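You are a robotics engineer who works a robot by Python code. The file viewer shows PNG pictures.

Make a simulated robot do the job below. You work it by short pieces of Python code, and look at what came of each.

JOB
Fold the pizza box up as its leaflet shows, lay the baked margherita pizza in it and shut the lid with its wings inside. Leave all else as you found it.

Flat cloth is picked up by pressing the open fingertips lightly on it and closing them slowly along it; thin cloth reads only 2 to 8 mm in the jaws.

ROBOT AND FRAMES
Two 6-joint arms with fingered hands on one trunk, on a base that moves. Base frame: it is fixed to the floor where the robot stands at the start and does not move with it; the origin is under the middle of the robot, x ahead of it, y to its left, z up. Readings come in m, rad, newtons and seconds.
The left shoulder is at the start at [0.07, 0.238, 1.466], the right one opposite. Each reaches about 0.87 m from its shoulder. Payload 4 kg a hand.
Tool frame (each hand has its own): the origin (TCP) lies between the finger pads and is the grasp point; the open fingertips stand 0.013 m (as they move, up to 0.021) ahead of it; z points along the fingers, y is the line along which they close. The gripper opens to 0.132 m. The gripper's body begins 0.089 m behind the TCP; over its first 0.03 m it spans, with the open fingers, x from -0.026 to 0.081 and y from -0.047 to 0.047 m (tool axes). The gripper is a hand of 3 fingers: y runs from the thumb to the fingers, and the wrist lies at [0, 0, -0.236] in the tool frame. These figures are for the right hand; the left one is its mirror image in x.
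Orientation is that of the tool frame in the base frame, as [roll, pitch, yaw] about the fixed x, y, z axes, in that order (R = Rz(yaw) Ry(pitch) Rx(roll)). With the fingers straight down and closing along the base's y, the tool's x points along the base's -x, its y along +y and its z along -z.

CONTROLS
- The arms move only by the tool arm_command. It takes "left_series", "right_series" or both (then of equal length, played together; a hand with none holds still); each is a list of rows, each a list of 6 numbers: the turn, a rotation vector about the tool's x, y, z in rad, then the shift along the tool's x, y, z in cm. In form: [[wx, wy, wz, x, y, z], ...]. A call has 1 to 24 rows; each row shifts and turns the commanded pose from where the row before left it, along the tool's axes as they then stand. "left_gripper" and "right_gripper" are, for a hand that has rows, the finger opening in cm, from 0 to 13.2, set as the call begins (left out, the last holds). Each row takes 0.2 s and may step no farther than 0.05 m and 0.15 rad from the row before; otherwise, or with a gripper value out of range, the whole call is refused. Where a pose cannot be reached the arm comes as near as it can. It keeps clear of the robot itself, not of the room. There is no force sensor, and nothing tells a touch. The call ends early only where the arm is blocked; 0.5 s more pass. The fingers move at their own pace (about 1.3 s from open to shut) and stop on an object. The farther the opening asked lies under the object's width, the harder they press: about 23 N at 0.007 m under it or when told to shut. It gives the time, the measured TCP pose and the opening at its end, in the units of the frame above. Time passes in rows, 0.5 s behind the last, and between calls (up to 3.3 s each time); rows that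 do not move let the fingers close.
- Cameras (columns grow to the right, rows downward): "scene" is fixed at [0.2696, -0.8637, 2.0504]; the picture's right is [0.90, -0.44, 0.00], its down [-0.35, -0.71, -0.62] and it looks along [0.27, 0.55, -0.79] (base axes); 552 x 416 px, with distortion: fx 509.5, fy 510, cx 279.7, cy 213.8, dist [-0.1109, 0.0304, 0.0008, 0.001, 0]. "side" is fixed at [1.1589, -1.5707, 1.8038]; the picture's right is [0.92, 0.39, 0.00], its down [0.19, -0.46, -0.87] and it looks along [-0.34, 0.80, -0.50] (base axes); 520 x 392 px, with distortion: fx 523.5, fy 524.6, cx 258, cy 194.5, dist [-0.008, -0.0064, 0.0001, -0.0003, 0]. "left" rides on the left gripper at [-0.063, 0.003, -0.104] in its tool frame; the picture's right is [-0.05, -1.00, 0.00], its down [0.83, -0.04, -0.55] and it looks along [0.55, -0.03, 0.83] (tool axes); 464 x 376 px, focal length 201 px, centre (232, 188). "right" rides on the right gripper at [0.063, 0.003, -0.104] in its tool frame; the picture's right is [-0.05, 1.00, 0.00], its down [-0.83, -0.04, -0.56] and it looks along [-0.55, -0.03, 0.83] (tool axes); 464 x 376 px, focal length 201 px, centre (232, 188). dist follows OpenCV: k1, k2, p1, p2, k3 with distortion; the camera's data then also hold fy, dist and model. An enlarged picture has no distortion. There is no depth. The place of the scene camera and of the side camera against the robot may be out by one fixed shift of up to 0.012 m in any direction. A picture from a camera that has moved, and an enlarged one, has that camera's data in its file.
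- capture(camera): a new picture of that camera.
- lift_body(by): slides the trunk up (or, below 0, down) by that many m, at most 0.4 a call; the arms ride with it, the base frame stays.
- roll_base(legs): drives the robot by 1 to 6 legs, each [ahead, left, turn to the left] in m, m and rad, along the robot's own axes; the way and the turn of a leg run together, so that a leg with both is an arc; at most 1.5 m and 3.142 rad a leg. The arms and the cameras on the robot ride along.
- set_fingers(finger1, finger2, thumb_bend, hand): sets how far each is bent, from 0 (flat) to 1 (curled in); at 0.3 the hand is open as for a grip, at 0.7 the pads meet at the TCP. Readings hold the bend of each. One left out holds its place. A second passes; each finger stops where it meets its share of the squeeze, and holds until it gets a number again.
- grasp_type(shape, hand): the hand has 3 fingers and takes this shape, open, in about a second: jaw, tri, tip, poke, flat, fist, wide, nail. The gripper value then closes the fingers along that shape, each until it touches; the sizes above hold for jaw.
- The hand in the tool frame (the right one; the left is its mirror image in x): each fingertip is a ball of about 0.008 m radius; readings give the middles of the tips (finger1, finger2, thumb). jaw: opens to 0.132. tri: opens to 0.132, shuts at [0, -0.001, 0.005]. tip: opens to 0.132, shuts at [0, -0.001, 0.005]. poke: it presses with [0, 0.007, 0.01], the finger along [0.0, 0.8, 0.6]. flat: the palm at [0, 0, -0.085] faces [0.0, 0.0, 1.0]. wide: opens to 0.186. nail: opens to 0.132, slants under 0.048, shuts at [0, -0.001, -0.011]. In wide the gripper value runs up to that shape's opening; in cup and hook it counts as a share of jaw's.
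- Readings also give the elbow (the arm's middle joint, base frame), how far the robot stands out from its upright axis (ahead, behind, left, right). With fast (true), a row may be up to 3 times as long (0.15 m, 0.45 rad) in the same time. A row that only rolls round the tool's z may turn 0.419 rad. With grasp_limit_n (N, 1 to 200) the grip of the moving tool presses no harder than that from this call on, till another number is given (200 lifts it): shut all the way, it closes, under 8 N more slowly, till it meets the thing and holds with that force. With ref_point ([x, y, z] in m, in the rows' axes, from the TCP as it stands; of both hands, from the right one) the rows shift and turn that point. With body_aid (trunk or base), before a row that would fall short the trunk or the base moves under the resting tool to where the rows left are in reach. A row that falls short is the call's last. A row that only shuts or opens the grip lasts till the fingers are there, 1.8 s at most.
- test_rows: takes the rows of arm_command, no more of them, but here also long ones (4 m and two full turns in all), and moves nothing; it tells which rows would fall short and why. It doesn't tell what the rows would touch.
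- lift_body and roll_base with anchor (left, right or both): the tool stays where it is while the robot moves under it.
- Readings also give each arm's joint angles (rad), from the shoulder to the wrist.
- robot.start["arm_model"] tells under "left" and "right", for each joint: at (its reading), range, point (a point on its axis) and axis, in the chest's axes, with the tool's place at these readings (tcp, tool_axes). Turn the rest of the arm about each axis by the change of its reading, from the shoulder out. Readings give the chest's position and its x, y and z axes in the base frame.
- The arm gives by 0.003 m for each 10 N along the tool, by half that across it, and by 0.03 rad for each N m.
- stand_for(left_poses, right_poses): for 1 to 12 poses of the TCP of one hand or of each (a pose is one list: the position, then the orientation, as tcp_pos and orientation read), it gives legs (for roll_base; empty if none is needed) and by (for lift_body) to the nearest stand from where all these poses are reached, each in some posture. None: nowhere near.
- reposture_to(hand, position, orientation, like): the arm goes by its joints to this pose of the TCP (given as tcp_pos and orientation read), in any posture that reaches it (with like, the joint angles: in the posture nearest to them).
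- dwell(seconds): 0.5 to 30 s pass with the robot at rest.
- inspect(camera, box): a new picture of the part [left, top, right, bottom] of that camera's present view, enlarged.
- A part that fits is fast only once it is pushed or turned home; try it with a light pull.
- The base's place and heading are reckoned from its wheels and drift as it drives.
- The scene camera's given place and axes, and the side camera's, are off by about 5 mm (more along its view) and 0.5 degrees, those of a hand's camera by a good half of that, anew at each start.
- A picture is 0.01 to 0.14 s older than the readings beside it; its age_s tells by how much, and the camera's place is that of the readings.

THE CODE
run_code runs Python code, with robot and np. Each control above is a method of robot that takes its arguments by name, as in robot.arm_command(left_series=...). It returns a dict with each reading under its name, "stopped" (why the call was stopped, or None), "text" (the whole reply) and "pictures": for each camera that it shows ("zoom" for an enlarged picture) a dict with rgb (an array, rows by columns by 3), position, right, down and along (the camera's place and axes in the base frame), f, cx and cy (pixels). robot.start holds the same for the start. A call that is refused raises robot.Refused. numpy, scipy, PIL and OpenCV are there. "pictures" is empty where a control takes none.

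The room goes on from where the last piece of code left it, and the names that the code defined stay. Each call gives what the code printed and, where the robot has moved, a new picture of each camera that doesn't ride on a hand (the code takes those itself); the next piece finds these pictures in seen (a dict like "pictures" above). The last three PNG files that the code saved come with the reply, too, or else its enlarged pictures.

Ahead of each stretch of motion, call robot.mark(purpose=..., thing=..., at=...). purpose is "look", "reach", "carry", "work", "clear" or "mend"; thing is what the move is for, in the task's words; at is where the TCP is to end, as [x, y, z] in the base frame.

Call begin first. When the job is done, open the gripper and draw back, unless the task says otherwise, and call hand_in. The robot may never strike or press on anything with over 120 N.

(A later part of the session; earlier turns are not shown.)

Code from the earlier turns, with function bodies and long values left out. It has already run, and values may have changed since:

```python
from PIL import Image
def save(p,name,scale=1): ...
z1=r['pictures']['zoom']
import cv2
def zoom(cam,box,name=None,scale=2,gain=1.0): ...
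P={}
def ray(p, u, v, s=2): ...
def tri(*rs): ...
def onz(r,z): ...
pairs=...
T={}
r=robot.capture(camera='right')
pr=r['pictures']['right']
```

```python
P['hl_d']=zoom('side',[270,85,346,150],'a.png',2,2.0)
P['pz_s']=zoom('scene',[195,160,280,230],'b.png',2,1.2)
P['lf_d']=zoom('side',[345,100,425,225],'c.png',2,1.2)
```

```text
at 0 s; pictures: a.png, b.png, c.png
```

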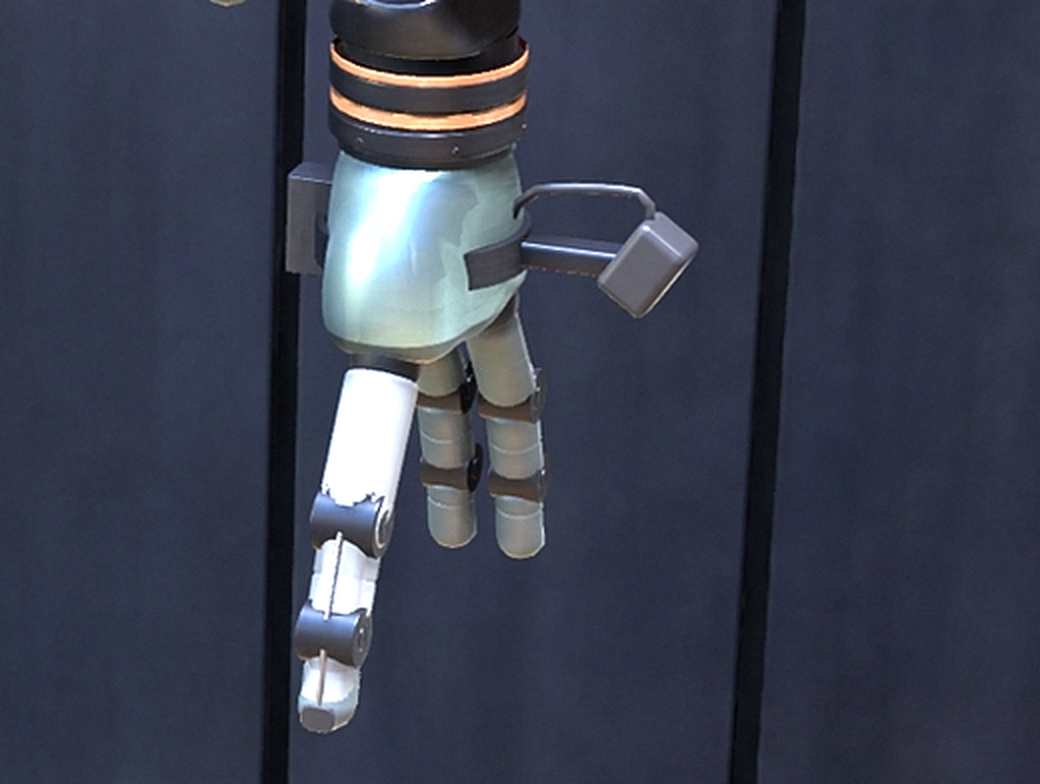

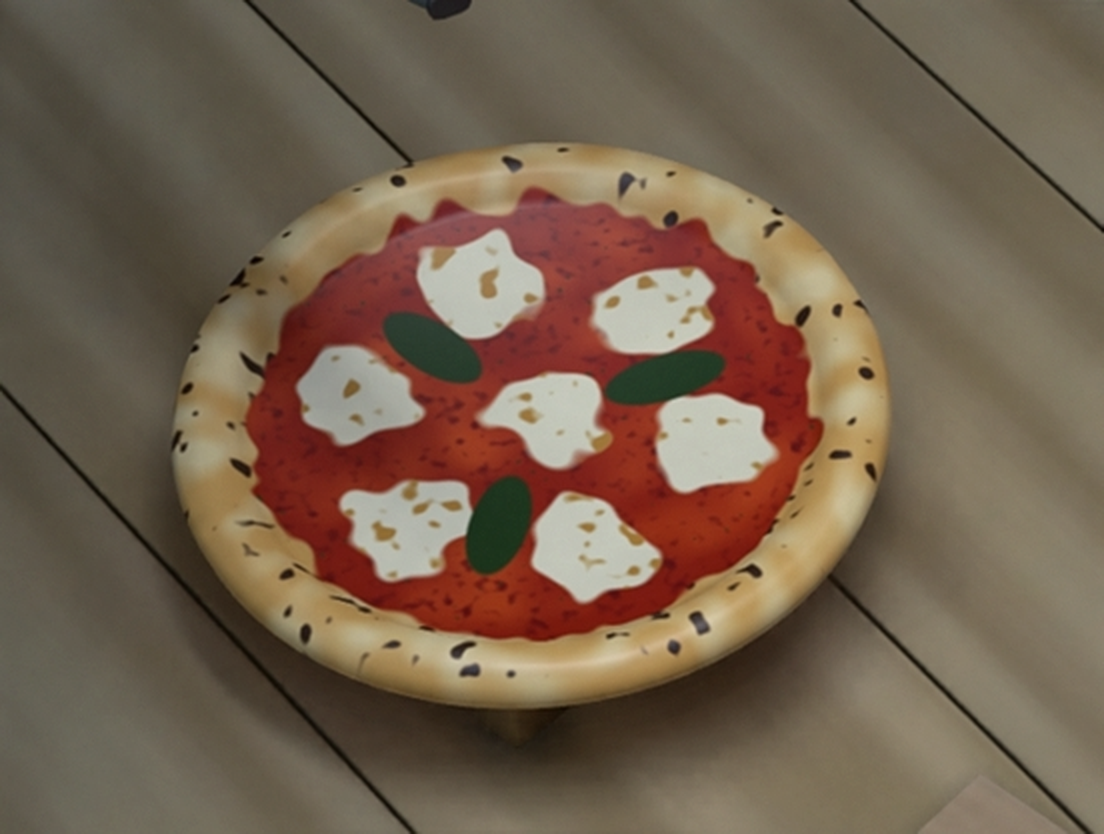

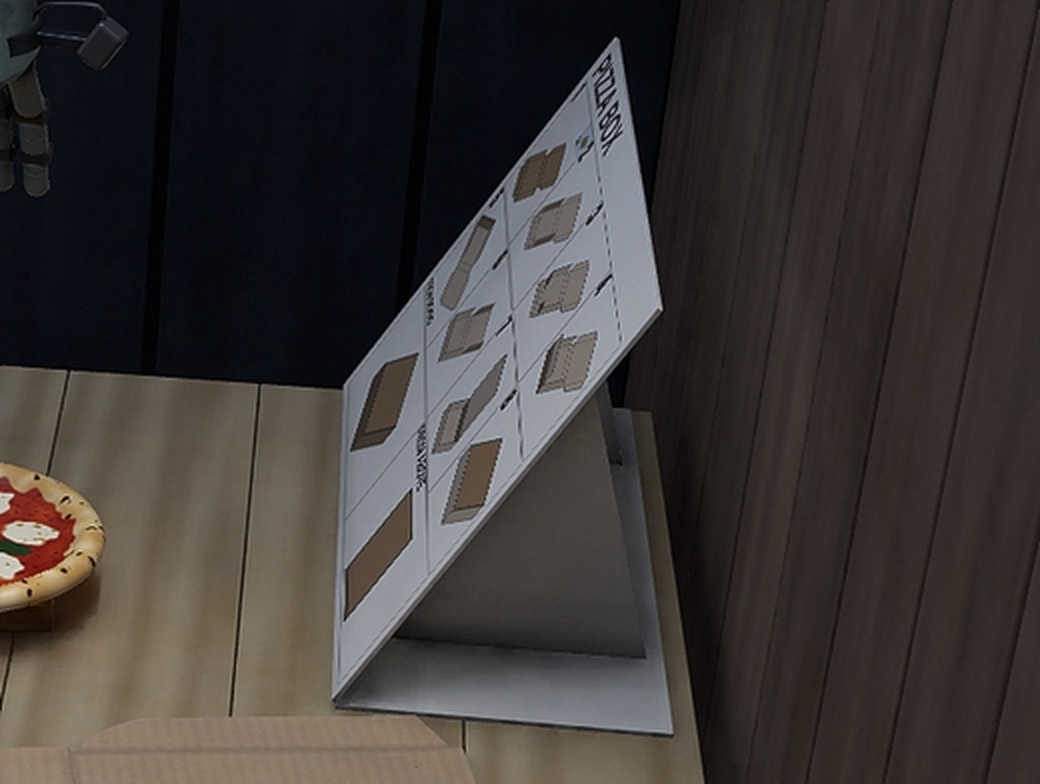

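```python
from scipy.spatial.transform import Rotation as Rot
from scipy.optimize import least_squares
S0=robot.start
def Rof(o): return Rot.from_euler('xyz',o).as_matrix()
def tipsW(st,h):
    R=Rof(st[h+'_orientation']); return np.array(st[h+'_tcp_pos'])+np.array(st[h+'_fingertips'])@R.T
camof={'s1':'scene','s2':'scene','s3':'scene','hl_s':'scene','pz_s':'scene','d1':'side','d2':'side','d3':'side','hr_d':'side','hl_d':'side','lf_d':'side','l1':'left','l2':'left','r1':'right'}
obs={k:list(v) for k,v in pairs.items()}
obs['flapL']+=[('l1',496,625),('r1',917,46)]
obs['earL_in']+=[('l1',472,535)]
obs['earL_out']+=[('l1',356,560)]
obs['wallL_front']+=[('l1',317,409)]
obs['cornerFL']+=[('l1',496,361)]
obs['slotL_a']+=[('l1',655,300),('r1',789,408)]
obs['wallL_back']+=[('l2',295,391)]
obs['flapR']=[('d1',90,579),('r1',154,388)]
obs['earR_in']=[('d1',222,597),('r1',142,504)]
obs['earR_out']=[('d1',216,657),('r1',62,538)]
obs['earR_ch']=[('d1',284,678),('r1',48,597)]
obs['wallR_front']=[('d1',412,681),('r1',65,679)]
obs['slotL_b']=[('s1',611,421),('d1',455,286),('l1',833,251),('r1',663,458)]
obs['frontL_top']=[('s1',284,406),('d1',294,167),('l1',484,503),('r1',924,198)]
obs['frontR_top']=[('d1',254,590),('r1',157,521)]
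tl=tipsW(S0,'left'); tr=tipsW(S0,'right')
known=[(tl[0],('hl_s',341,230)),(tl[1],('hl_s',255,257)),(tl[2],('hl_s',524,630)),
       (tl[0],('hl_d',520,533)),(tl[1],('hl_d',452,523)),(tl[2],('hl_d',328,701)),
       (tr[0],('hr_d',667,386)),(tr[1],('hr_d',742,402)),(tr[2],('hr_d',362,672))]
cams=['scene','side','left','right']
names=list(obs)
def corr(p,c):
    dR=Rot.from_rotvec(c[3:]).as_matrix(); q=dict(p)
    q['position']=np.array(p['position'])+c[:3]
    for k in ['right','down','along']: q[k]=dR@np.array(p[k])
    return q
def proj(p,X,s=2):
    d=np.asarray(X)-p['position']; z=d@p['along']
    return np.stack([(p['f']*(d@p['right'])/z+p['cx']+0.5)*s-0.5,(p.get('fy',p['f'])*(d@p['down'])/z+p['cy']+0.5)*s-0.5],-1)
def res(x):
    C={c:x[6*i:6*i+6] for i,c in enumerate(cams)}; z0=x[24]; pts=x[25:].reshape(-1,2); r=[]
    for n,xy in zip(names,pts):
        for k,u,v in obs[n]:
            r+=list((proj(corr(P[k],C[camof[k]]),np.r_[xy,z0])-[u,v])/2.0)
    for X,(k,u,v) in known:
        r+=list((proj(corr(P[k],C[camof[k]]),X)-[u,v])/5.0)
    for c in cams:
        sp,sr=(0.009,0.009) if c in('scene','side') else (0.003,0.007)
        r+=list(C[c][:3]/sp)+list(C[c][3:]/sr)
    return np.array(r)
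x0=np.r_[np.zeros(24),0.8,np.concatenate([onz(ray(P[obs[n][0][0]],*obs[n][0][1:]),0.8)[:2] for n in names])]
sol=least_squares(res,x0); x=sol.x
CC={c:x[6*i:6*i+6] for i,c in enumerate(cams)}; print(CC); z0=x[24]; print('z0',z0,np.sqrt(np.mean(sol.fun**2)))
cov=np.linalg.inv(sol.jac.T@sol.jac); print('sd',np.sqrt(np.diag(cov))[24:29])
W={n:np.r_[xy,z0] for n,xy in zip(names,x[25:].reshape(-1,2))}
print(np.round(sol.fun[-24-18:-24],1))
a=(W['lidL']+W['lidR'])/2-(W['flapL']+W['flapR'])/2; th=np.arctan2(a[1],a[0]); print(np.degrees(th))
O=(W['wallL_front']+W['wallR_front'])/2
Rb=Rot.from_euler('z',th).as_matrix()
print(O)
for n in names: print(n,W[n],Rb.T@(W[n]-O))
```

```text
{'scene': array([-0.0032, -0.005 , -0.0119, -0.0042,  0.007 ,  0.0026]), 'side': array([-0.0035, -0.0052, -0.0034, -0.0005,  0.0058,  0.0065]), 'left': array([-0.0004, -0.0014,  0.0011,  0.0033, -0.0001, -0.0009]), 'right': array([ 0.0007, -0.0015,  0.0001, -0.0036,  0.0007,  0.0031])}
z0 0.8023283958262958 0.3804471665510602
sd [0.0012 0.0011 0.0015 0.0011 0.0015]
[ 0.4 -0.2 -0.4  0.3  0.6  0.1  0.1 -0.2 -0.4 -0.3 -0.5 -0.1  0.1  0.2 -0.   0.3 -0.1 -0. ]
23.762970500333612
[ 0.4985 -0.2688  0.8023]
flapL [ 0.3702 -0.2096  0.8023] [-0.0935  0.1059  0.    ]
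earL_in [ 0.4015 -0.1858  0.8023] [-0.0552  0.1151  0.    ]
earL_out [ 0.3905 -0.1602  0.8023] [-0.0551  0.1429  0.    ]
earL_ch [ 0.4043 -0.1434  0.8023] [-0.0356  0.1528  0.    ]
wallL_front [ 0.4365 -0.1278  0.8023] [0.0001 0.1541 0.    ]
cornerFL [ 0.4525 -0.1645  0.8023] [-0.     0.114  0.   ]
slotL_a [ 0.4716 -0.193   0.8023] [0.0059 0.0803 0.    ]
slotR_a [ 0.5214 -0.3059  0.8023] [ 0.0061 -0.0432  0.    ]
lidL [0.9095 0.0303 0.8023] [0.4967 0.1081 0.    ]
lidR [ 0.9959 -0.1671  0.8023] [ 0.4962 -0.1074  0.    ]
wingR_far [ 0.9915 -0.2056  0.8023] [ 0.4767 -0.1409  0.    ]
wingL_far [0.8773 0.0538 0.8023] [0.4767 0.1426 0.    ]
wingR_near [ 0.8466 -0.2702  0.8023] [ 0.3181 -0.1416  0.    ]
backR [ 0.7939 -0.2598  0.8023] [ 0.274  -0.1108  0.    ]
backL [ 0.7041 -0.0558  0.8023] [0.2741 0.1121 0.    ]
wallL_back [ 0.6439 -0.036   0.8023] [0.227  0.1545 0.    ]
wallR_back [ 0.7677 -0.3185  0.8023] [ 0.2264 -0.154   0.    ]
flapR [ 0.4552 -0.4028  0.8023] [-0.0936 -0.1052  0.    ]
earR_in [ 0.4943 -0.3968  0.8023] [-0.0554 -0.1154  0.    ]
earR_out [ 0.5053 -0.4218  0.8023] [-0.0554 -0.1428  0.    ]
earR_ch [ 0.5271 -0.4226  0.8023] [-0.0358 -0.1523  0.    ]
wallR_front [ 0.5604 -0.4099  0.8023] [-0.0001 -0.1541  0.    ]
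slotL_b [ 0.4864 -0.2265  0.8023] [0.006  0.0436 0.    ]
frontL_top [ 0.4103 -0.1845  0.8023] [-0.0467  0.1126  0.    ]
frontR_top [ 0.5009 -0.3901  0.8023] [-0.0467 -0.112   0.    ]
at 0 s; pictures: none, as the robot has not moved
```

```python
def zc(cam,box,name=None,scale=2,gain=1.0):
    p=zoom(cam,box,name,scale,gain)
    if cam in('scene','side'): return corr(p,CC[cam])
    return p
def B2W(p,Oo=None,tt=None):
    Oo=O if Oo is None else Oo; tt=th if tt is None else tt
    return Oo+np.asarray(p)@Rot.from_euler('z',tt).as_matrix().T
def W2B(p,Oo=None,tt=None):
    Oo=O if Oo is None else Oo; tt=th if tt is None else tt
    return (np.asarray(p)-Oo)@Rot.from_euler('z',tt).as_matrix()
def topview(ps,ur,vr,h=0,res_=0.001,name=None,gain=1.3,grid=0.05,frame='box'):
    # picture: right = -v (box right), up = +u
    us=np.arange(ur[1],ur[0],-res_); vs=np.arange(vr[1],vr[0],-res_)
    V,U=np.meshgrid(vs,us); X=np.stack([U,V,np.full_like(U,h)],-1).reshape(-1,3)
    if frame=='box': X=B2W(X)
    out=np.zeros(U.shape+(3,),np.uint8)
    for p in ps:
        uv=proj(p,X,1).reshape(U.shape+(2,)).astype(np.float32)
        im=cv2.remap(p['rgb'],uv[...,0],uv[...,1],cv2.INTER_CUBIC)
        m=(uv[...,0]>=0)&(uv[...,0]<p['rgb'].shape[1]-1)&(uv[...,1]>=0)&(uv[...,1]<p['rgb'].shape[0]-1)
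        out[m]=im[m]
    out=np.clip(out*gain,0,255).astype(np.uint8).copy()
    if grid:
        for g in np.arange(np.ceil(ur[0]/grid),ur[1]/grid):
            y=int(round((ur[1]-g*grid)/res_)); cv2.line(out,(0,y),(12,y),(0,255,0),1); cv2.putText(out,'%.2f'%(g*grid),(14,y+4),0,0.4,(0,255,0),1)
            for g2 in np.arange(np.ceil(vr[0]/grid),vr[1]/grid):
                xx=int(round((vr[1]-g2*grid)/res_)); cv2.circle(out,(xx,y),1,(0,255,0),-1)
        for g in np.arange(np.ceil(vr[0]/grid),vr[1]/grid):
            xx=int(round((vr[1]-g*grid)/res_)); cv2.line(out,(xx,0),(xx,12),(0,255,0),1); cv2.putText(out,'%.2f'%(g*grid),(xx-15,25),0,0.4,(0,255,0),1)
    if name: Image.fromarray(out).save(name)
    return out
ps=[zc('scene',[0,0,552,416])]+[zc('scene',[a,b,a+184,b+138]) for a in(110,250,360) for b in (100,200,278)]
topview(ps,(-0.25,0.7),(-0.55,0.7),0,0.001,'a.png')
topview([corr(P['s1'],CC['scene'])],(-0.11,0.06),(-0.08,0.17),0,0.00025,'b.png',grid=0.01*2,gain=1.5)
topview([corr(P['s2'],CC['scene'])],(0.2,0.51),(-0.17,0.17),0,0.00033,'c.png',grid=0.02,gain=1.5);
```

```text
at 0 s; pictures: a.png, b.png, c.png
```

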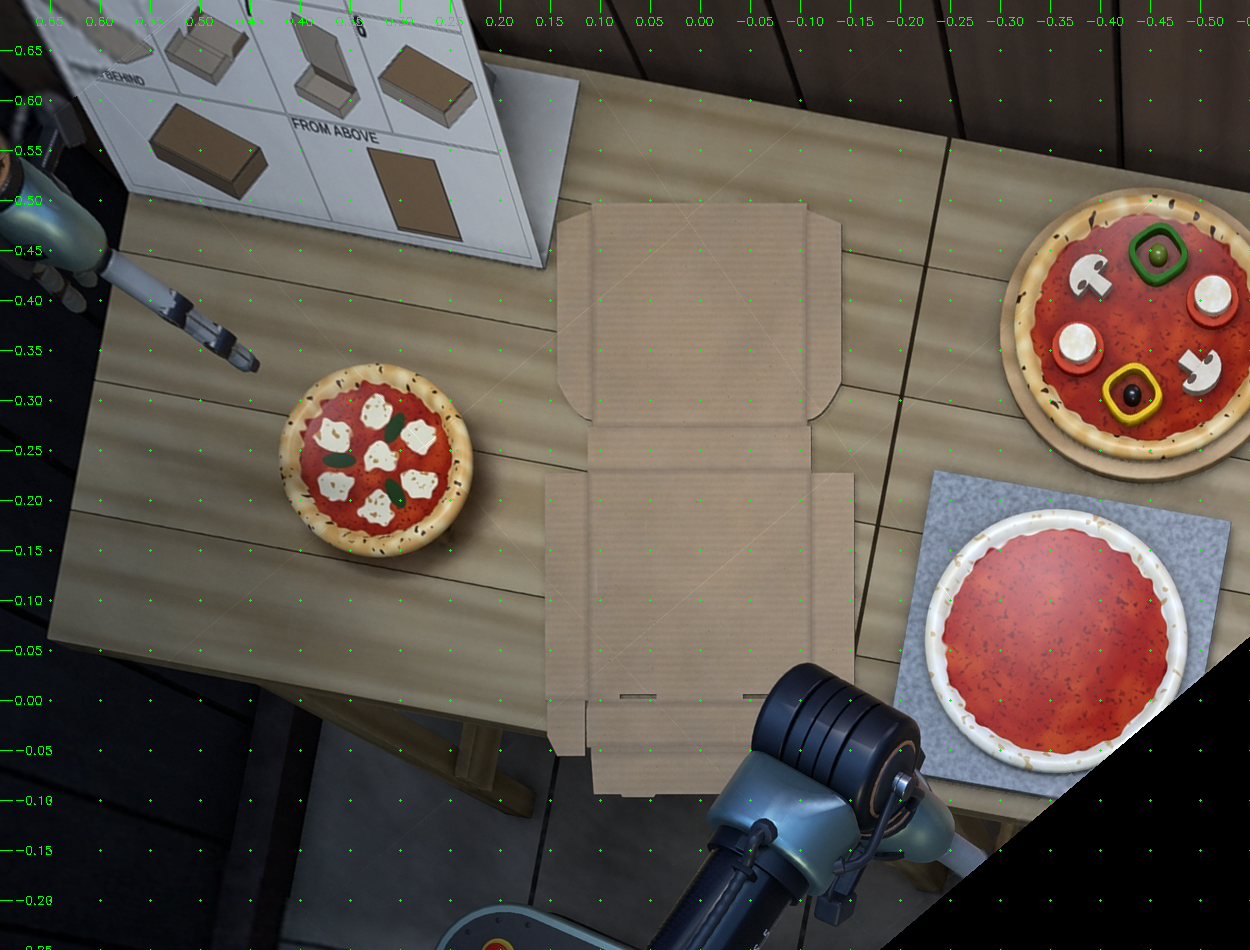

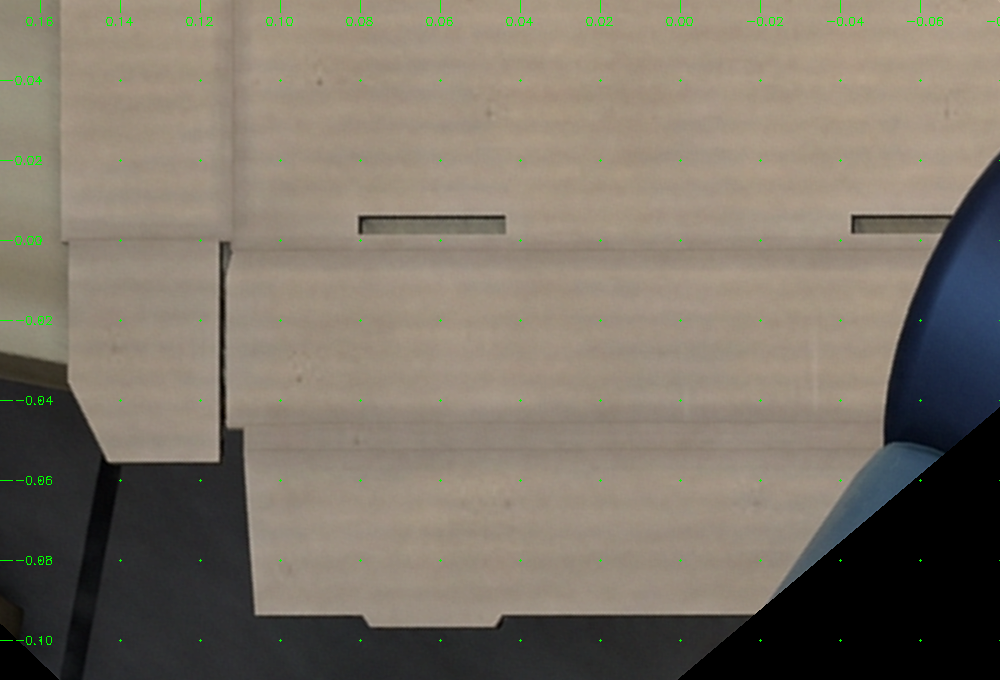

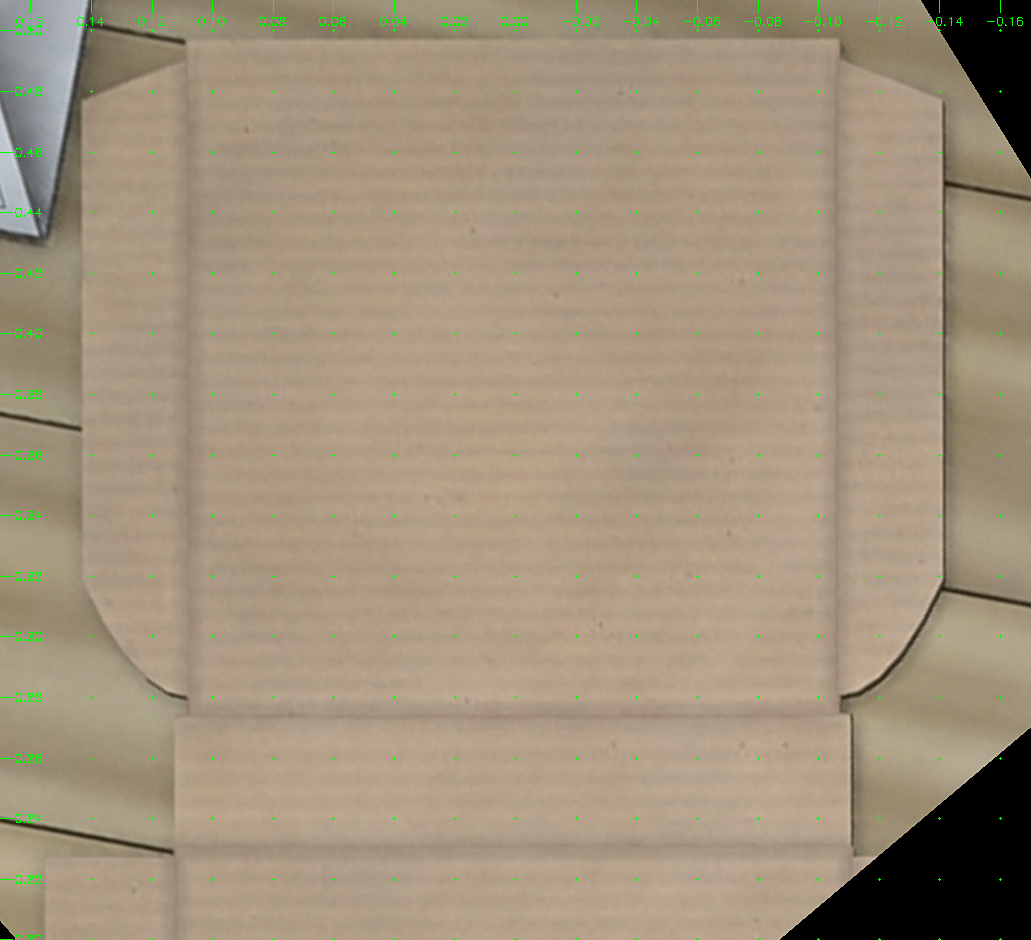

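```python
for k in list(P): 
    if k in camof and 'corrd' not in P[k]:
        P[k]=corr(P[k],CC[camof[k]]); P[k]['corrd']=1
def T2(a,b):
    X,e=tri(ray(P[a[0]],*a[1:]),ray(P[b[0]],*b[1:])); return X,np.round(e[0],4),W2B(X)
print('basil1',T2(('pz_s',433,347),('d3',492,311)))
print('basil2',T2(('pz_s',666,377),('d3',632,411)))
print('basil3',T2(('pz_s',499,524),('d3',379,413)))
print('spot',T2(('pz_s',398,181),('d3',603,207)))
print('spot',T2(('pz_s',512,163),('d3',703,243)))
print('spot',T2(('pz_s',866,372),('d3',768,467)))
print('spot',T2(('pz_s',699,622),('d3',416,516)))
print('spot',T2(('pz_s',674,647),('d3',379,519)))
print('block',T2(('pz_s',517,747),('d3',263,603)), onz(ray(P['d3'],740,611),0.7993))
P['base_s']=zc('scene',[40,200,260,400],'a.png',2,2.5)
P['base_d']=zc('side',[90,230,250,392],'b.png',2,2.5)
P['leg_r']=corr(zoom('right',[200,0,464,150],'c.png',2,2.0),CC['right'])
```

```text
basil1 (array([0.5642, 0.1283, 0.8376]), np.float64(0.0), array([0.2202, 0.3369, 0.0353]))
basil2 (array([0.6148, 0.0925, 0.8372]), np.float64(0.0), array([0.2521, 0.2838, 0.0348]))
basil3 (array([0.5567, 0.0658, 0.8377]), np.float64(0.0), array([0.1882, 0.2828, 0.0354]))
spot (array([0.5761, 0.1796, 0.8455]), np.float64(0.0002), array([0.2517, 0.3791, 0.0432]))
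spot (array([0.606 , 0.1733, 0.8441]), np.float64(0.0001), array([0.2765, 0.3613, 0.0418]))
spot (array([0.6596, 0.065 , 0.845 ]), np.float64(0.0001), array([0.2819, 0.2406, 0.0426]))
spot (array([0.5878, 0.0093, 0.8444]), np.float64(0.0002), array([0.1938, 0.2186, 0.0421]))
spot (array([0.5793, 0.0057, 0.8435]), np.float64(0.0), array([0.1846, 0.2186, 0.0412]))
block (array([0.5417, 0.0253, 0.8005]), np.float64(0.0001), array([ 0.1581,  0.2518, -0.0018])) [0.6526 0.0702 0.7993]
at 0 s; pictures: a.png, b.png, c.png
```

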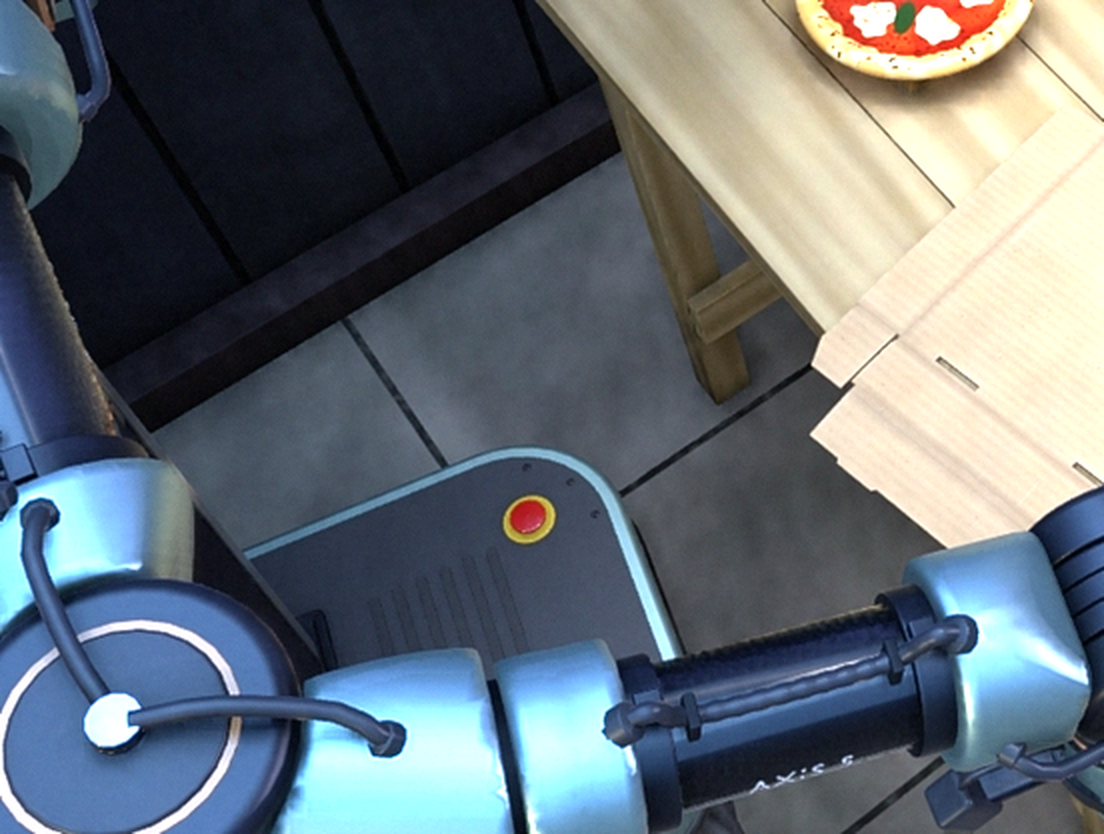

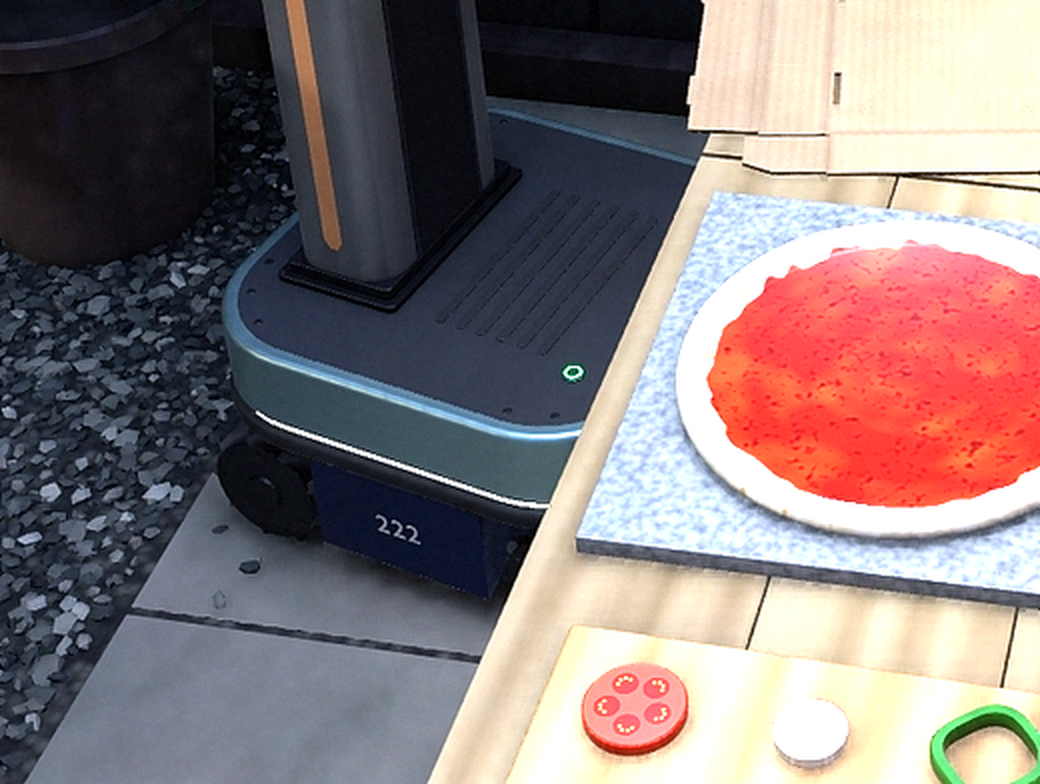

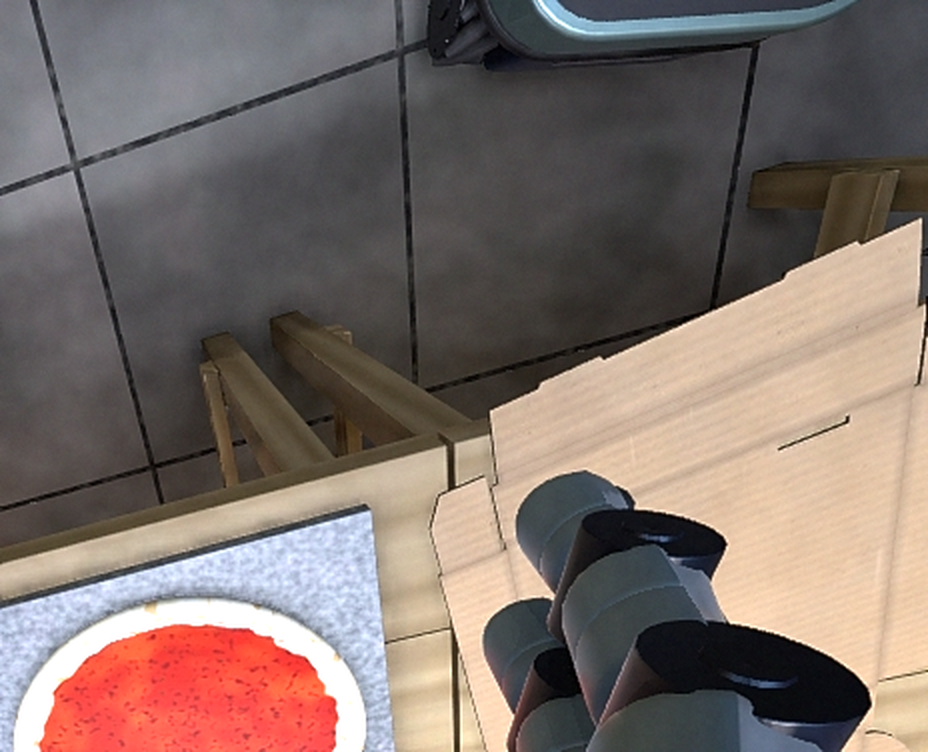

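```python
print('legs',onz(ray(P['leg_r'],272,318),0),onz(ray(P['leg_r'],297,311),0),onz(ray(P['leg_r'],204,340),0),onz(ray(P['base_s'],718,404),0))
print('base',[onz(ray(P['base_s'],u,v),0.3) for u,v in[(680,650),(630,520),(500,450),(260,548)]])
print('base',[onz(ray(P['base_d'],u,v),0.3) for u,v in[(225,310),(500,437),(495,110)]])
# pizza outline
sil=[(173,450),(890,405),(545,142),(520,707),(240,275),(800,225),(830,575),(270,620)]
for zz in(0.838,):
    pts=np.array([onz(ray(P['pz_s'],*s),zz) for s in sil])
    f=least_squares(lambda c:np.hypot(*(pts[:,:2]-c[:2]).T)-c[2],[0.58,0.1,0.09]); print(f.x,f.fun)
sil=[(136,385),(869,392),(500,193),(505,573)]
print([onz(ray(P['d3'],*s),0.838) for s in sil])
PZ=np.r_[f.x[:2],0.838]; print(W2B(PZ))
# leaflet
for n,a,b in [('botR',('s2',390,126),('lf_d',335,703))]:
    print(n,T2(a,b))
P['leaf']=corr(z1,CC['scene'])
for n,a,b in [('topR',(435*2,184*2),(662,308)),('topL',(197*2,14*2),(617,38)),('botL',(116*2,225*2),(343,386)),('foot',(433*2,333*2),(672,735))]:
    print(n,T2(('leaf',)+a,('lf_d',)+b))
# finger joints (right hand, tool frame)
def toolpt(p,u,v,st,h,xt):
    o,d=ray(p,u,v); R=Rof(st[h+'_orientation']); o=R.T@(o-st[h+'_tcp_pos']); d=R.T@d
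    return o+d*(xt-o[0])/d[0]
for n,u,v,xt in [('th k1',412,458,-0.012),('th k2',392,596,-0.012),('th tip',362,672,0),('nail',341,696,0),('nail top',341,682,0),('nail bot',341,711,0),('f k1',717,249,-0.024),('f k2',754,341,-0.024),('f tip',742,402,-0.012)]:
    print(n,toolpt(P['hr_d'],u,v,S0,'right',xt))
# arm model
AM=S0['arm_model']
def fk(h,q,full=False):
    m=AM[h]; R=np.eye(3); t=np.zeros(3); pts=[]
    for i in range(7):
        ax=np.array(m['axis'][i],float); p=np.array(m['point'][i]); pts.append(R@p+t)
        if i==2: continue
        Ri=Rot.from_rotvec(ax/np.linalg.norm(ax)*(q[i]-m['at'][i])).as_matrix()
        t=t+R@(p-Ri@p); R=R@Ri
    Rt=R@np.array(m['tool_axes']).T; pos=R@np.array(m['tcp'])+t
    return (pos,Rt,pts) if full else (pos,Rt)
print(fk('left',S0['left_joint angles']))
```

```text
legs [ 0.5181 -0.3759  0.    ] [ 0.5101 -0.3377  0.    ] [ 0.5448 -0.4818  0.    ] [0.3591 0.299  0.    ]
base [array([ 0.2344, -0.0872,  0.3   ]), array([0.2333, 0.05  , 0.3   ]), array([0.1459, 0.1711, 0.3   ]), array([-0.0772,  0.1712,  0.3   ])]
base [array([-0.1511, -0.2171,  0.3   ]), array([ 0.1648, -0.2592,  0.3   ]), array([-0.0915,  0.1392,  0.3   ])]
[0.5791 0.0954 0.0935] [-0.0003 -0.0016  0.0014  0.0016 -0.0002 -0.0003  0.0007 -0.0012]
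[array([0.4949, 0.0551, 0.838 ]), array([0.6672, 0.1237, 0.838 ]), array([0.5437, 0.1908, 0.838 ]), array([0.6136, 0.0018, 0.838 ])]
[0.2206 0.3009 0.0357]
botR (array([0.831 , 0.0485, 0.8023]), np.float64(0.0005), array([ 0.4322,  0.1565, -0.    ]))
topR (array([0.9766, 0.0818, 1.065 ]), np.float64(0.0004), array([0.5789, 0.1283, 0.2627]))
topL (array([0.8797, 0.4933, 1.0634]), np.float64(0.0004), array([0.656 , 0.5439, 0.2611]))
botL (array([0.7334, 0.4545, 0.8047]), np.float64(0.0005), array([0.5065, 0.5673, 0.0024]))
foot (array([1.0161, 0.0929, 0.8007]), np.float64(0.0003), array([ 0.6195,  0.1224, -0.0016]))
th k1 [-0.012  -0.0601 -0.0491]
th k2 [-0.012  -0.0744 -0.0192]
th tip [ 0.     -0.0748  0.0046]
nail [ 0.     -0.0834  0.0064]
nail top [ 0.     -0.0827  0.0029]
nail bot [ 0.     -0.0842  0.0101]
f k1 [-0.024   0.0522 -0.0533]
f k2 [-0.024   0.0636 -0.0215]
f tip [-0.012   0.0723  0.0034]
(array([ 0.5594,  0.167 , -0.4459]), array([[-1.    , -0.0013,  0.0036],
       [-0.0013,  1.    , -0.0022],
       [-0.0036, -0.0022, -1.    ]]))
at 0 s; pictures: none, as the robot has not moved
```

```python
P['n1']=zoom('left',[320,155,397,218],'a.png',2,2.0)
P['n2']=zoom('right',[335,120,412,183],'b.png',2,2.0)
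P['n3']=zc('side',[110,200,135,222],'c.png',2,1.6)
```

```text
at 0 s; pictures: a.png, b.png, c.png
```

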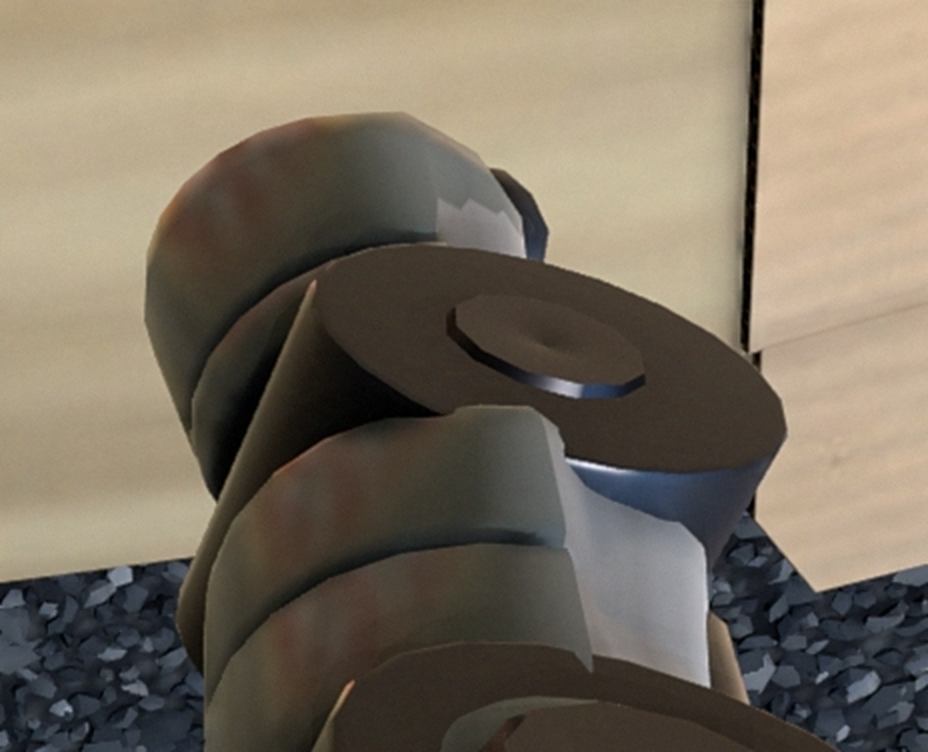

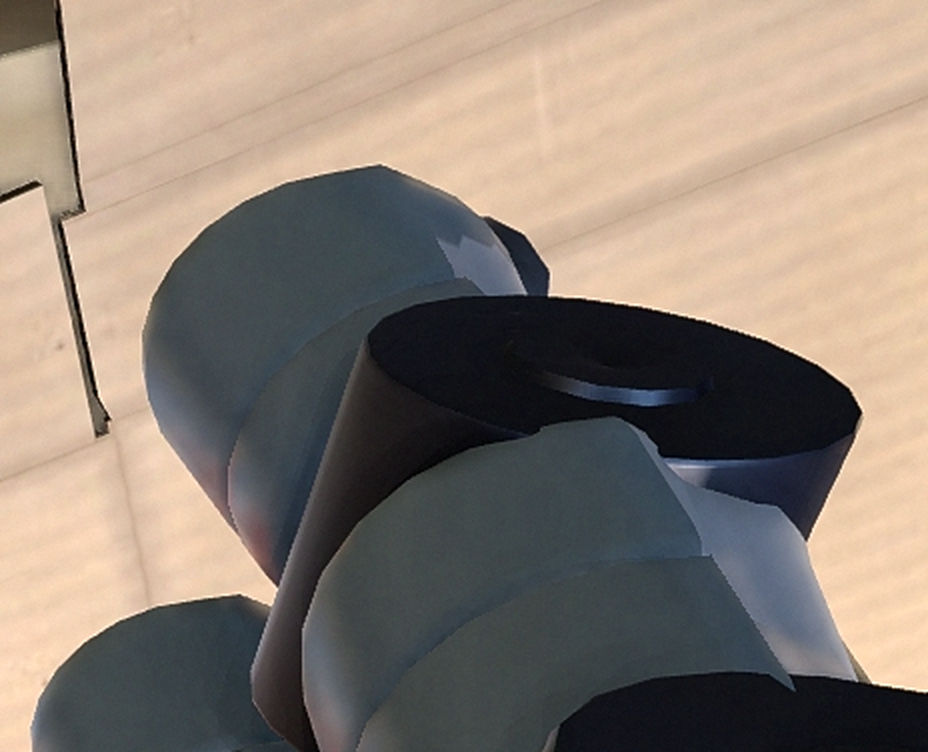

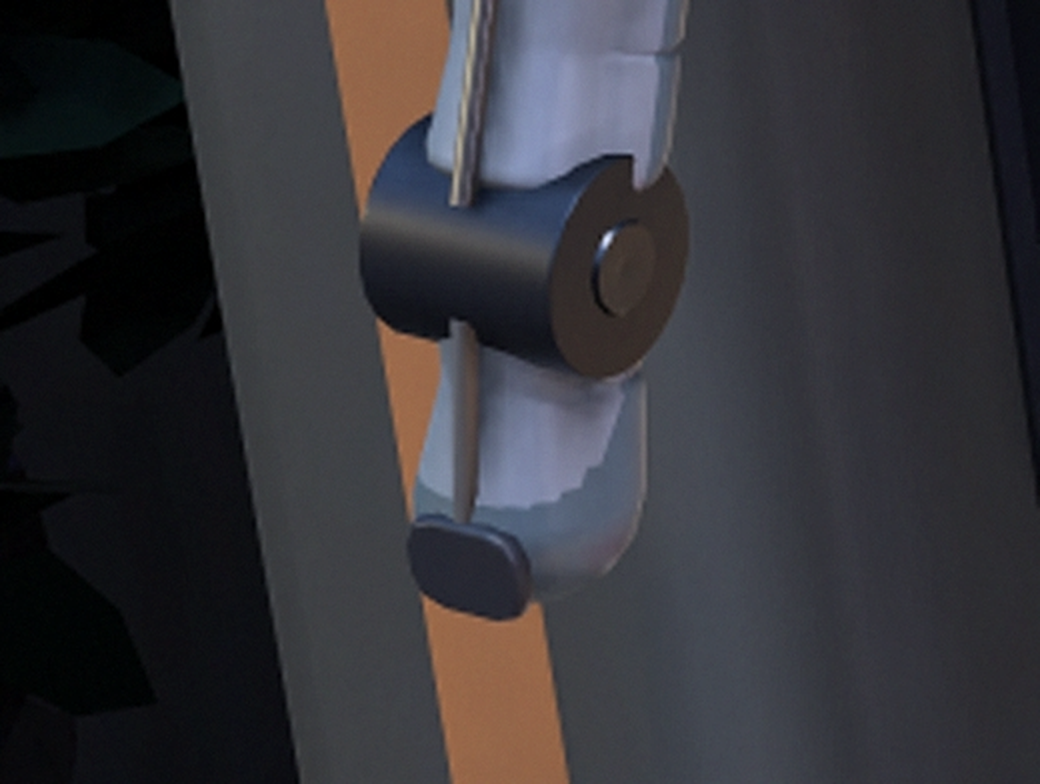

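```python
IDX=[0,1,3,4,5,6]
def ik(h,pos,R,q0):
    m=AM[h]; lo=np.array([m['range'][i][0] for i in IDX]); hi=np.array([m['range'][i][1] for i in IDX])
    def f(x):
        q=np.zeros(7); q[IDX]=x; p,Rt=fk(h,q)
        return np.r_[(p-pos),0.2*Rot.from_matrix(Rt@R.T).as_rotvec()]
    s=least_squares(f,np.clip(np.array(q0)[IDX],lo+1e-4,hi-1e-4),bounds=(lo,hi),xtol=1e-6,ftol=1e-8,max_nfev=40)
    q=np.zeros(7); q[IDX]=s.x
    return q,np.linalg.norm(s.fun),float(np.min(np.minimum(s.x-lo,hi-s.x)))
def Rx(a): return Rot.from_euler('x',a,degrees=True).as_matrix()
def Ry(a): return Rot.from_euler('y',a,degrees=True).as_matrix()
def Rz(a): return Rot.from_euler('z',a,degrees=True).as_matrix()
RD=np.diag([-1.,1,-1])
def ori(yaw=0,side=0,fwd=0,yaw2=0):
    # box frame: yaw about own axis, side>0: wrist to the left, fwd>0: fingers point ahead
    return Rz(yaw2)@Ry(-fwd)@Rx(-side)@Rz(yaw)@RD
def trial(h,pb,Rb_,D,zc_,q0=None,v0=0):
    pos=np.array(pb)+[D,-v0,z0-zc_]
    q,e,mg=ik(h,pos,Rb_,S0[h+'_joint angles'] if q0 is None else q0)
    return q,round(e,4),round(mg,2)
print(ori(0,30)[:,2],ori(0,0,30)[:,2])
for D in(0.36,0.42):
  for zc_ in(1.466,1.36,1.26,1.16):
    print('D',D,'chest',zc_)
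    for n,h,pb,R in [('scoopL','left',(0.07,0.13,0.0),ori(0,20)),('overL','left',(0.07,0.07,0.04),ori(0,20)),
                     ('holdR','right',(0.10,0.01,0.01),ori(90,-28)),('front','right',(-0.03,-0.02,0.04),ori(90,-25)),
                     ('earL by R','right',(-0.03,0.11,0.02),ori(0,-45)),
                     ('wingL','left',(0.35,0.12,0),ori(0,20)),('wingL2','left',(0.35,0.12,0),ori(0,55,0,30)),('holdlid','right',(0.35,0.0,0.01),ori(0,-25,35)),
                     ('pizza','left',(0.22,0.30,0.04),ori(45,0)),('pizzain','left',(0.115,0.0,0.01),ori(45,0))]:
        print('  ',n,*trial(h,pb,R,D,zc_))
```

```text
[ 0.    -0.5   -0.866] [ 0.5    0.    -0.866]
D 0.36 chest 1.466
   scoopL [ 0.1377 -0.0582  0.      1.1045  0.3053 -1.2561  1.482 ] 0.0 0.34
   overL [ 0.0985 -0.2001  0.      1.2604  0.1518 -1.3586  1.5587] 0.0 0.2
   holdR [ 0.3139 -0.2905  0.      0.8187  0.1363 -1.1143 -3.002 ] 0.0292 0.0
   front [-0.1529 -0.3477  0.      1.4687  0.0376 -1.3763 -3.002 ] 0.0436 0.0
   earL by R [-0.0744 -0.3732  0.      1.0978  0.4711 -1.0911 -1.8304] 0.0 0.03
   wingL [ 0.8113 -0.0745  0.      0.1878  0.3319 -0.704   1.4482] 0.1095 0.15
   wingL2 [ 0.6966  0.0025  0.      0.1879  1.2544 -0.5704  1.202 ] 0.0981 0.15
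   holdlid [ 0.7114 -0.2138  0.      0.1878  0.6162 -0.2721 -2.1349] 0.0782 0.15
   pizza [ 0.8244  0.0942  0.      0.1878  0.0729 -0.9997  2.2485] 0.0053 0.15
   pizzain [ 0.5086 -0.401   0.      0.4897 -0.3999 -1.0724  2.7601] 0.0 0.0
D 0.36 chest 1.36
   scoopL [ 0.0517 -0.0805  0.      1.5528  0.2673 -1.6042  1.5844] 0.0 0.32
   overL [ 0.0524 -0.2741  0.      1.643   0.0744 -1.6943  1.5947] 0.0 0.13
   holdR [ 0.1912 -0.3342  0.      1.3124  0.1419 -1.5013 -3.002 ] 0.0186 0.0
   front [-0.1866 -0.3553  0.      1.8268  0.1512 -1.7307 -3.002 ] 0.0444 0.0
   earL by R [-0.1704 -0.4014  0.      1.4879  0.4936 -1.4299 -1.7387] 0.0293 0.0
   wingL [ 0.9574 -0.0674  0.      0.1878  0.3295 -0.9417  1.4906] 0.0631 0.15
   wingL2 [ 0.8097  0.041   0.      0.1879  1.214  -0.7686  1.2983] 0.0407 0.15
   holdlid [ 0.844  -0.2161  0.      0.1877  0.5208 -0.4346 -1.9932] 0.0146 0.15
   pizza [ 0.5756  0.1167  0.      0.9853  0.0961 -1.5664  2.2918] 0.0 0.44
   pizzain [ 0.3831 -0.4014  0.      1.0402 -0.2548 -1.5235  2.5472] 0.0356 0.0
D 0.36 chest 1.26
   scoopL [ 0.082  -0.1079  0.      1.8345  0.2544 -1.9059  1.6654] 0.0 0.1
   overL [ 0.1098 -0.3608  0.      1.8846 -0.0123 -1.9901  1.6052] 0.0 0.02
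   holdR [ 0.189  -0.4014  0.      1.6083  0.1084 -1.7905 -3.002 ] 0.0095 0.0
   front [-0.1581 -0.3937  0.      2.0936  0.1992 -2.0071 -3.002 ] 0.0425 0.0
   earL by R [-0.1671 -0.4014  0.      1.7503  0.582  -1.7076 -1.6017] 0.0591 0.0
   wingL [ 1.1082 -0.0625  0.      0.1878  0.3281 -1.1773  1.5371] 0.0324 0.15
   wingL2 [ 0.8567  0.0769  0.      0.3603  1.1081 -1.0128  1.5148] 0.0 0.33
   holdlid [ 0.6483 -0.2499  0.      0.8574  0.2392 -0.9079 -1.7088] 0.0 0.15
   pizza [ 0.596   0.1366  0.      1.2677  0.1163 -1.8683  2.3131] 0.0 0.14
   pizzain [ 0.4205 -0.4014  0.      1.3068 -0.1729 -1.8581  2.5057] 0.0583 0.0
D 0.36 chest 1.16
   scoopL [ 0.1051 -0.0137  0.      2.0686  0.4775 -2.0071  1.8328] 0.0335 0.0
   overL [ 0.0886 -0.4014  0.      2.1197  0.0321 -2.0071  1.6175] 0.0532 0.0
   holdR [ 0.27   -0.4014  0.      1.7862  0.1985 -2.0071 -2.9491] 0.0218 0.0
   front [-0.2341 -0.3929  0.      2.3683  0.3519 -2.0071 -3.002 ] 0.0699 0.0
   earL by R [-0.0918 -0.4014  0.      1.9698  0.6878 -1.9532 -1.3842] 0.0831 0.0
   wingL [ 1.263  -0.0609  0.      0.1878  0.3299 -1.3909  1.5875] 0.0132 0.15
   wingL2 [ 0.7059  0.0913  0.      0.9575  0.9454 -1.251   1.9348] 0.0 0.49
   holdlid [ 0.6539 -0.2901  0.      1.1579  0.1583 -1.2035 -1.614 ] 0.0 0.11
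   pizza [ 0.6655  0.1706  0.      1.4233  0.174  -2.0071  2.3363] 0.0274 0.0
   pizzain [ 0.4806 -0.4014  0.      1.4822 -0.1015 -2.0071  2.5098] 0.0802 0.0
D 0.42 chest 1.466
   scoopL [ 0.3837 -0.05    0.      0.7615  0.3292 -1.1618  1.4554] 0.0 0.35
   overL [ 0.3221 -0.1699  0.      0.9701  0.194  -1.2852  1.5703] 0.0 0.23
   holdR [ 0.5774 -0.2663  0.      0.4288  0.1849 -0.9406 -3.002 ] 0.0318 0.0
   front [ 0.0151 -0.3123  0.      1.3106  0.0698 -1.3521 -3.002 ] 0.0334 0.0
   earL by R [ 0.1485 -0.3312  0.      0.8538  0.5386 -1.0414 -1.8093] 0.0 0.07
   wingL [ 0.8383 -0.0766  0.      0.1878  0.3204 -0.6428  1.4662] 0.1494 0.15
   wingL2 [ 0.7427 -0.014   0.      0.1879  1.1831 -0.5027  1.2887] 0.136 0.15
   holdlid [ 0.7562 -0.2089  0.      0.1877  0.5461 -0.2667 -2.0512] 0.1205 0.15
   pizza [ 0.8518  0.0861  0.      0.1878  0.0623 -0.9103  2.2599] 0.0412 0.15
   pizzain [ 0.7214 -0.36    0.      0.1878 -0.3234 -0.8906  2.7876] 0.0248 0.04
D 0.42 chest 1.36
   scoopL [ 0.2487 -0.0664  0.      1.3076  0.2832 -1.5541  1.583 ] 0.0 0.34
   overL [ 0.2502 -0.2223  0.      1.4044  0.1322 -1.6431  1.6359] 0.0 0.18
   holdR [ 0.4003 -0.285   0.      1.0383  0.2026 -1.408  -3.002 ] 0.0134 0.0
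   front [-0.025  -0.3491  0.      1.6759  0.1134 -1.6963 -3.002 ] 0.03 0.0
   earL by R [ 0.0013 -0.4014  0.      1.3506  0.4413 -1.3963 -1.661 ] 0.0143 0.0
   wingL [ 0.9739 -0.0707  0.      0.1878  0.3204 -0.8423  1.5037] 0.1029 0.15
   wingL2 [ 0.8513  0.0147  0.      0.1879  1.148  -0.6613  1.3761] 0.0791 0.15
   holdlid [ 0.8763 -0.2143  0.      0.1877  0.4763 -0.3902 -1.9399] 0.0594 0.15
   pizza [ 1.0174  0.0948  0.      0.1879  0.0513 -1.2028  2.2572] 0.002 0.15
   pizzain [ 0.6148 -0.4014  0.      0.6967 -0.2944 -1.3852  2.66  ] 0.0116 0.0
D 0.42 chest 1.26
   scoopL [ 0.2648 -0.0846  0.      1.6024  0.277  -1.852   1.6726] 0.0 0.16
   overL [ 0.2972 -0.2773  0.      1.6526  0.0875 -1.9335  1.6829] 0.0 0.07
   holdR [ 0.3753 -0.3327  0.      1.3702  0.1797 -1.705  -2.9945] 0.0 0.01
   front [ 0.0227 -0.4014  0.      1.9253  0.1192 -1.9913 -3.002 ] 0.0261 0.0
   earL by R [ 0.0177 -0.4014  0.      1.5995  0.5262 -1.6771 -1.5355] 0.0427 0.0
   wingL [ 1.1169 -0.0651  0.      0.1878  0.3215 -1.0519  1.5449] 0.0718 0.15
   wingL2 [ 0.9767  0.0456  0.      0.1879  1.0985 -0.8454  1.4837] 0.0369 0.15
   holdlid [ 1.0236 -0.2152  0.      0.1878  0.4178 -0.5799 -1.829 ] 0.0147 0.15
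   pizza [ 0.8403  0.1095  0.      0.8459  0.0718 -1.6911  2.2829] 0.0 0.32
   pizzain [ 0.618  -0.4014  0.      1.0133 -0.211  -1.7333  2.5802] 0.0347 0.0
D 0.42 chest 1.16
   scoopL [ 0.3086 -0.0599  0.      1.8196  0.3806 -2.0071  1.7849] 0.0239 0.0
   overL [ 0.303  -0.4014  0.      1.8819 -0.056  -2.0071  1.6577] 0.0402 0.0
   holdR [ 0.4547 -0.3922  0.      1.565   0.144  -1.9651 -2.9149] 0.0 0.01
   front [-0.0165 -0.4014  0.      2.1733  0.2535 -2.0071 -3.002 ] 0.0584 0.0
   earL by R [ 0.104  -0.4014  0.      1.7922  0.6262 -1.9187 -1.3398] 0.0652 0.0
   wingL [ 1.266  -0.0611  0.      0.1878  0.3252 -1.2509  1.5899] 0.0523 0.15
   wingL2 [ 1.1219  0.0705  0.      0.1879  1.0367 -1.0334  1.6107] 0.0065 0.15
   holdlid [ 0.9413 -0.2331  0.      0.6635  0.26   -0.9868 -1.6381] 0.0 0.17
   pizza [ 0.9112  0.1189  0.      1.0349  0.0765 -1.9508  2.2902] 0.0 0.06
   pizzain [ 0.7174 -0.4014  0.      1.173  -0.1454 -2.0071  2.5837] 0.0488 0.0
at 0 s; pictures: none, as the robot has not moved
```

```python
p=zc('side',[0,100,260,392],'a.png',2,1.8)
pf=zc('side',[0,0,520,392])
for z in(0.6,0.72,0.8): print(z,onz(ray(pf,25,212,1),z),onz(ray(pf,0,240,1),z))
print('pot',onz(ray(pf,85,285,1),0))
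print(B2W([-0.40,0,0]))
p=zc('scene',[0,200,276,416],'b.png',2,2.0)
```

```text
0.6 [-0.5727 -0.1882  0.6   ] [-0.5027 -0.3936  0.6   ]
0.72 [-0.4    -0.3269  0.72  ] [-0.337  -0.5118  0.72  ]
0.8 [-0.2848 -0.4194  0.8   ] [-0.2265 -0.5906  0.8   ]
pot [-0.5738  0.0597  0.    ]
[ 0.1324 -0.43    0.8023]
at 0 s; pictures: a.png, b.png
```

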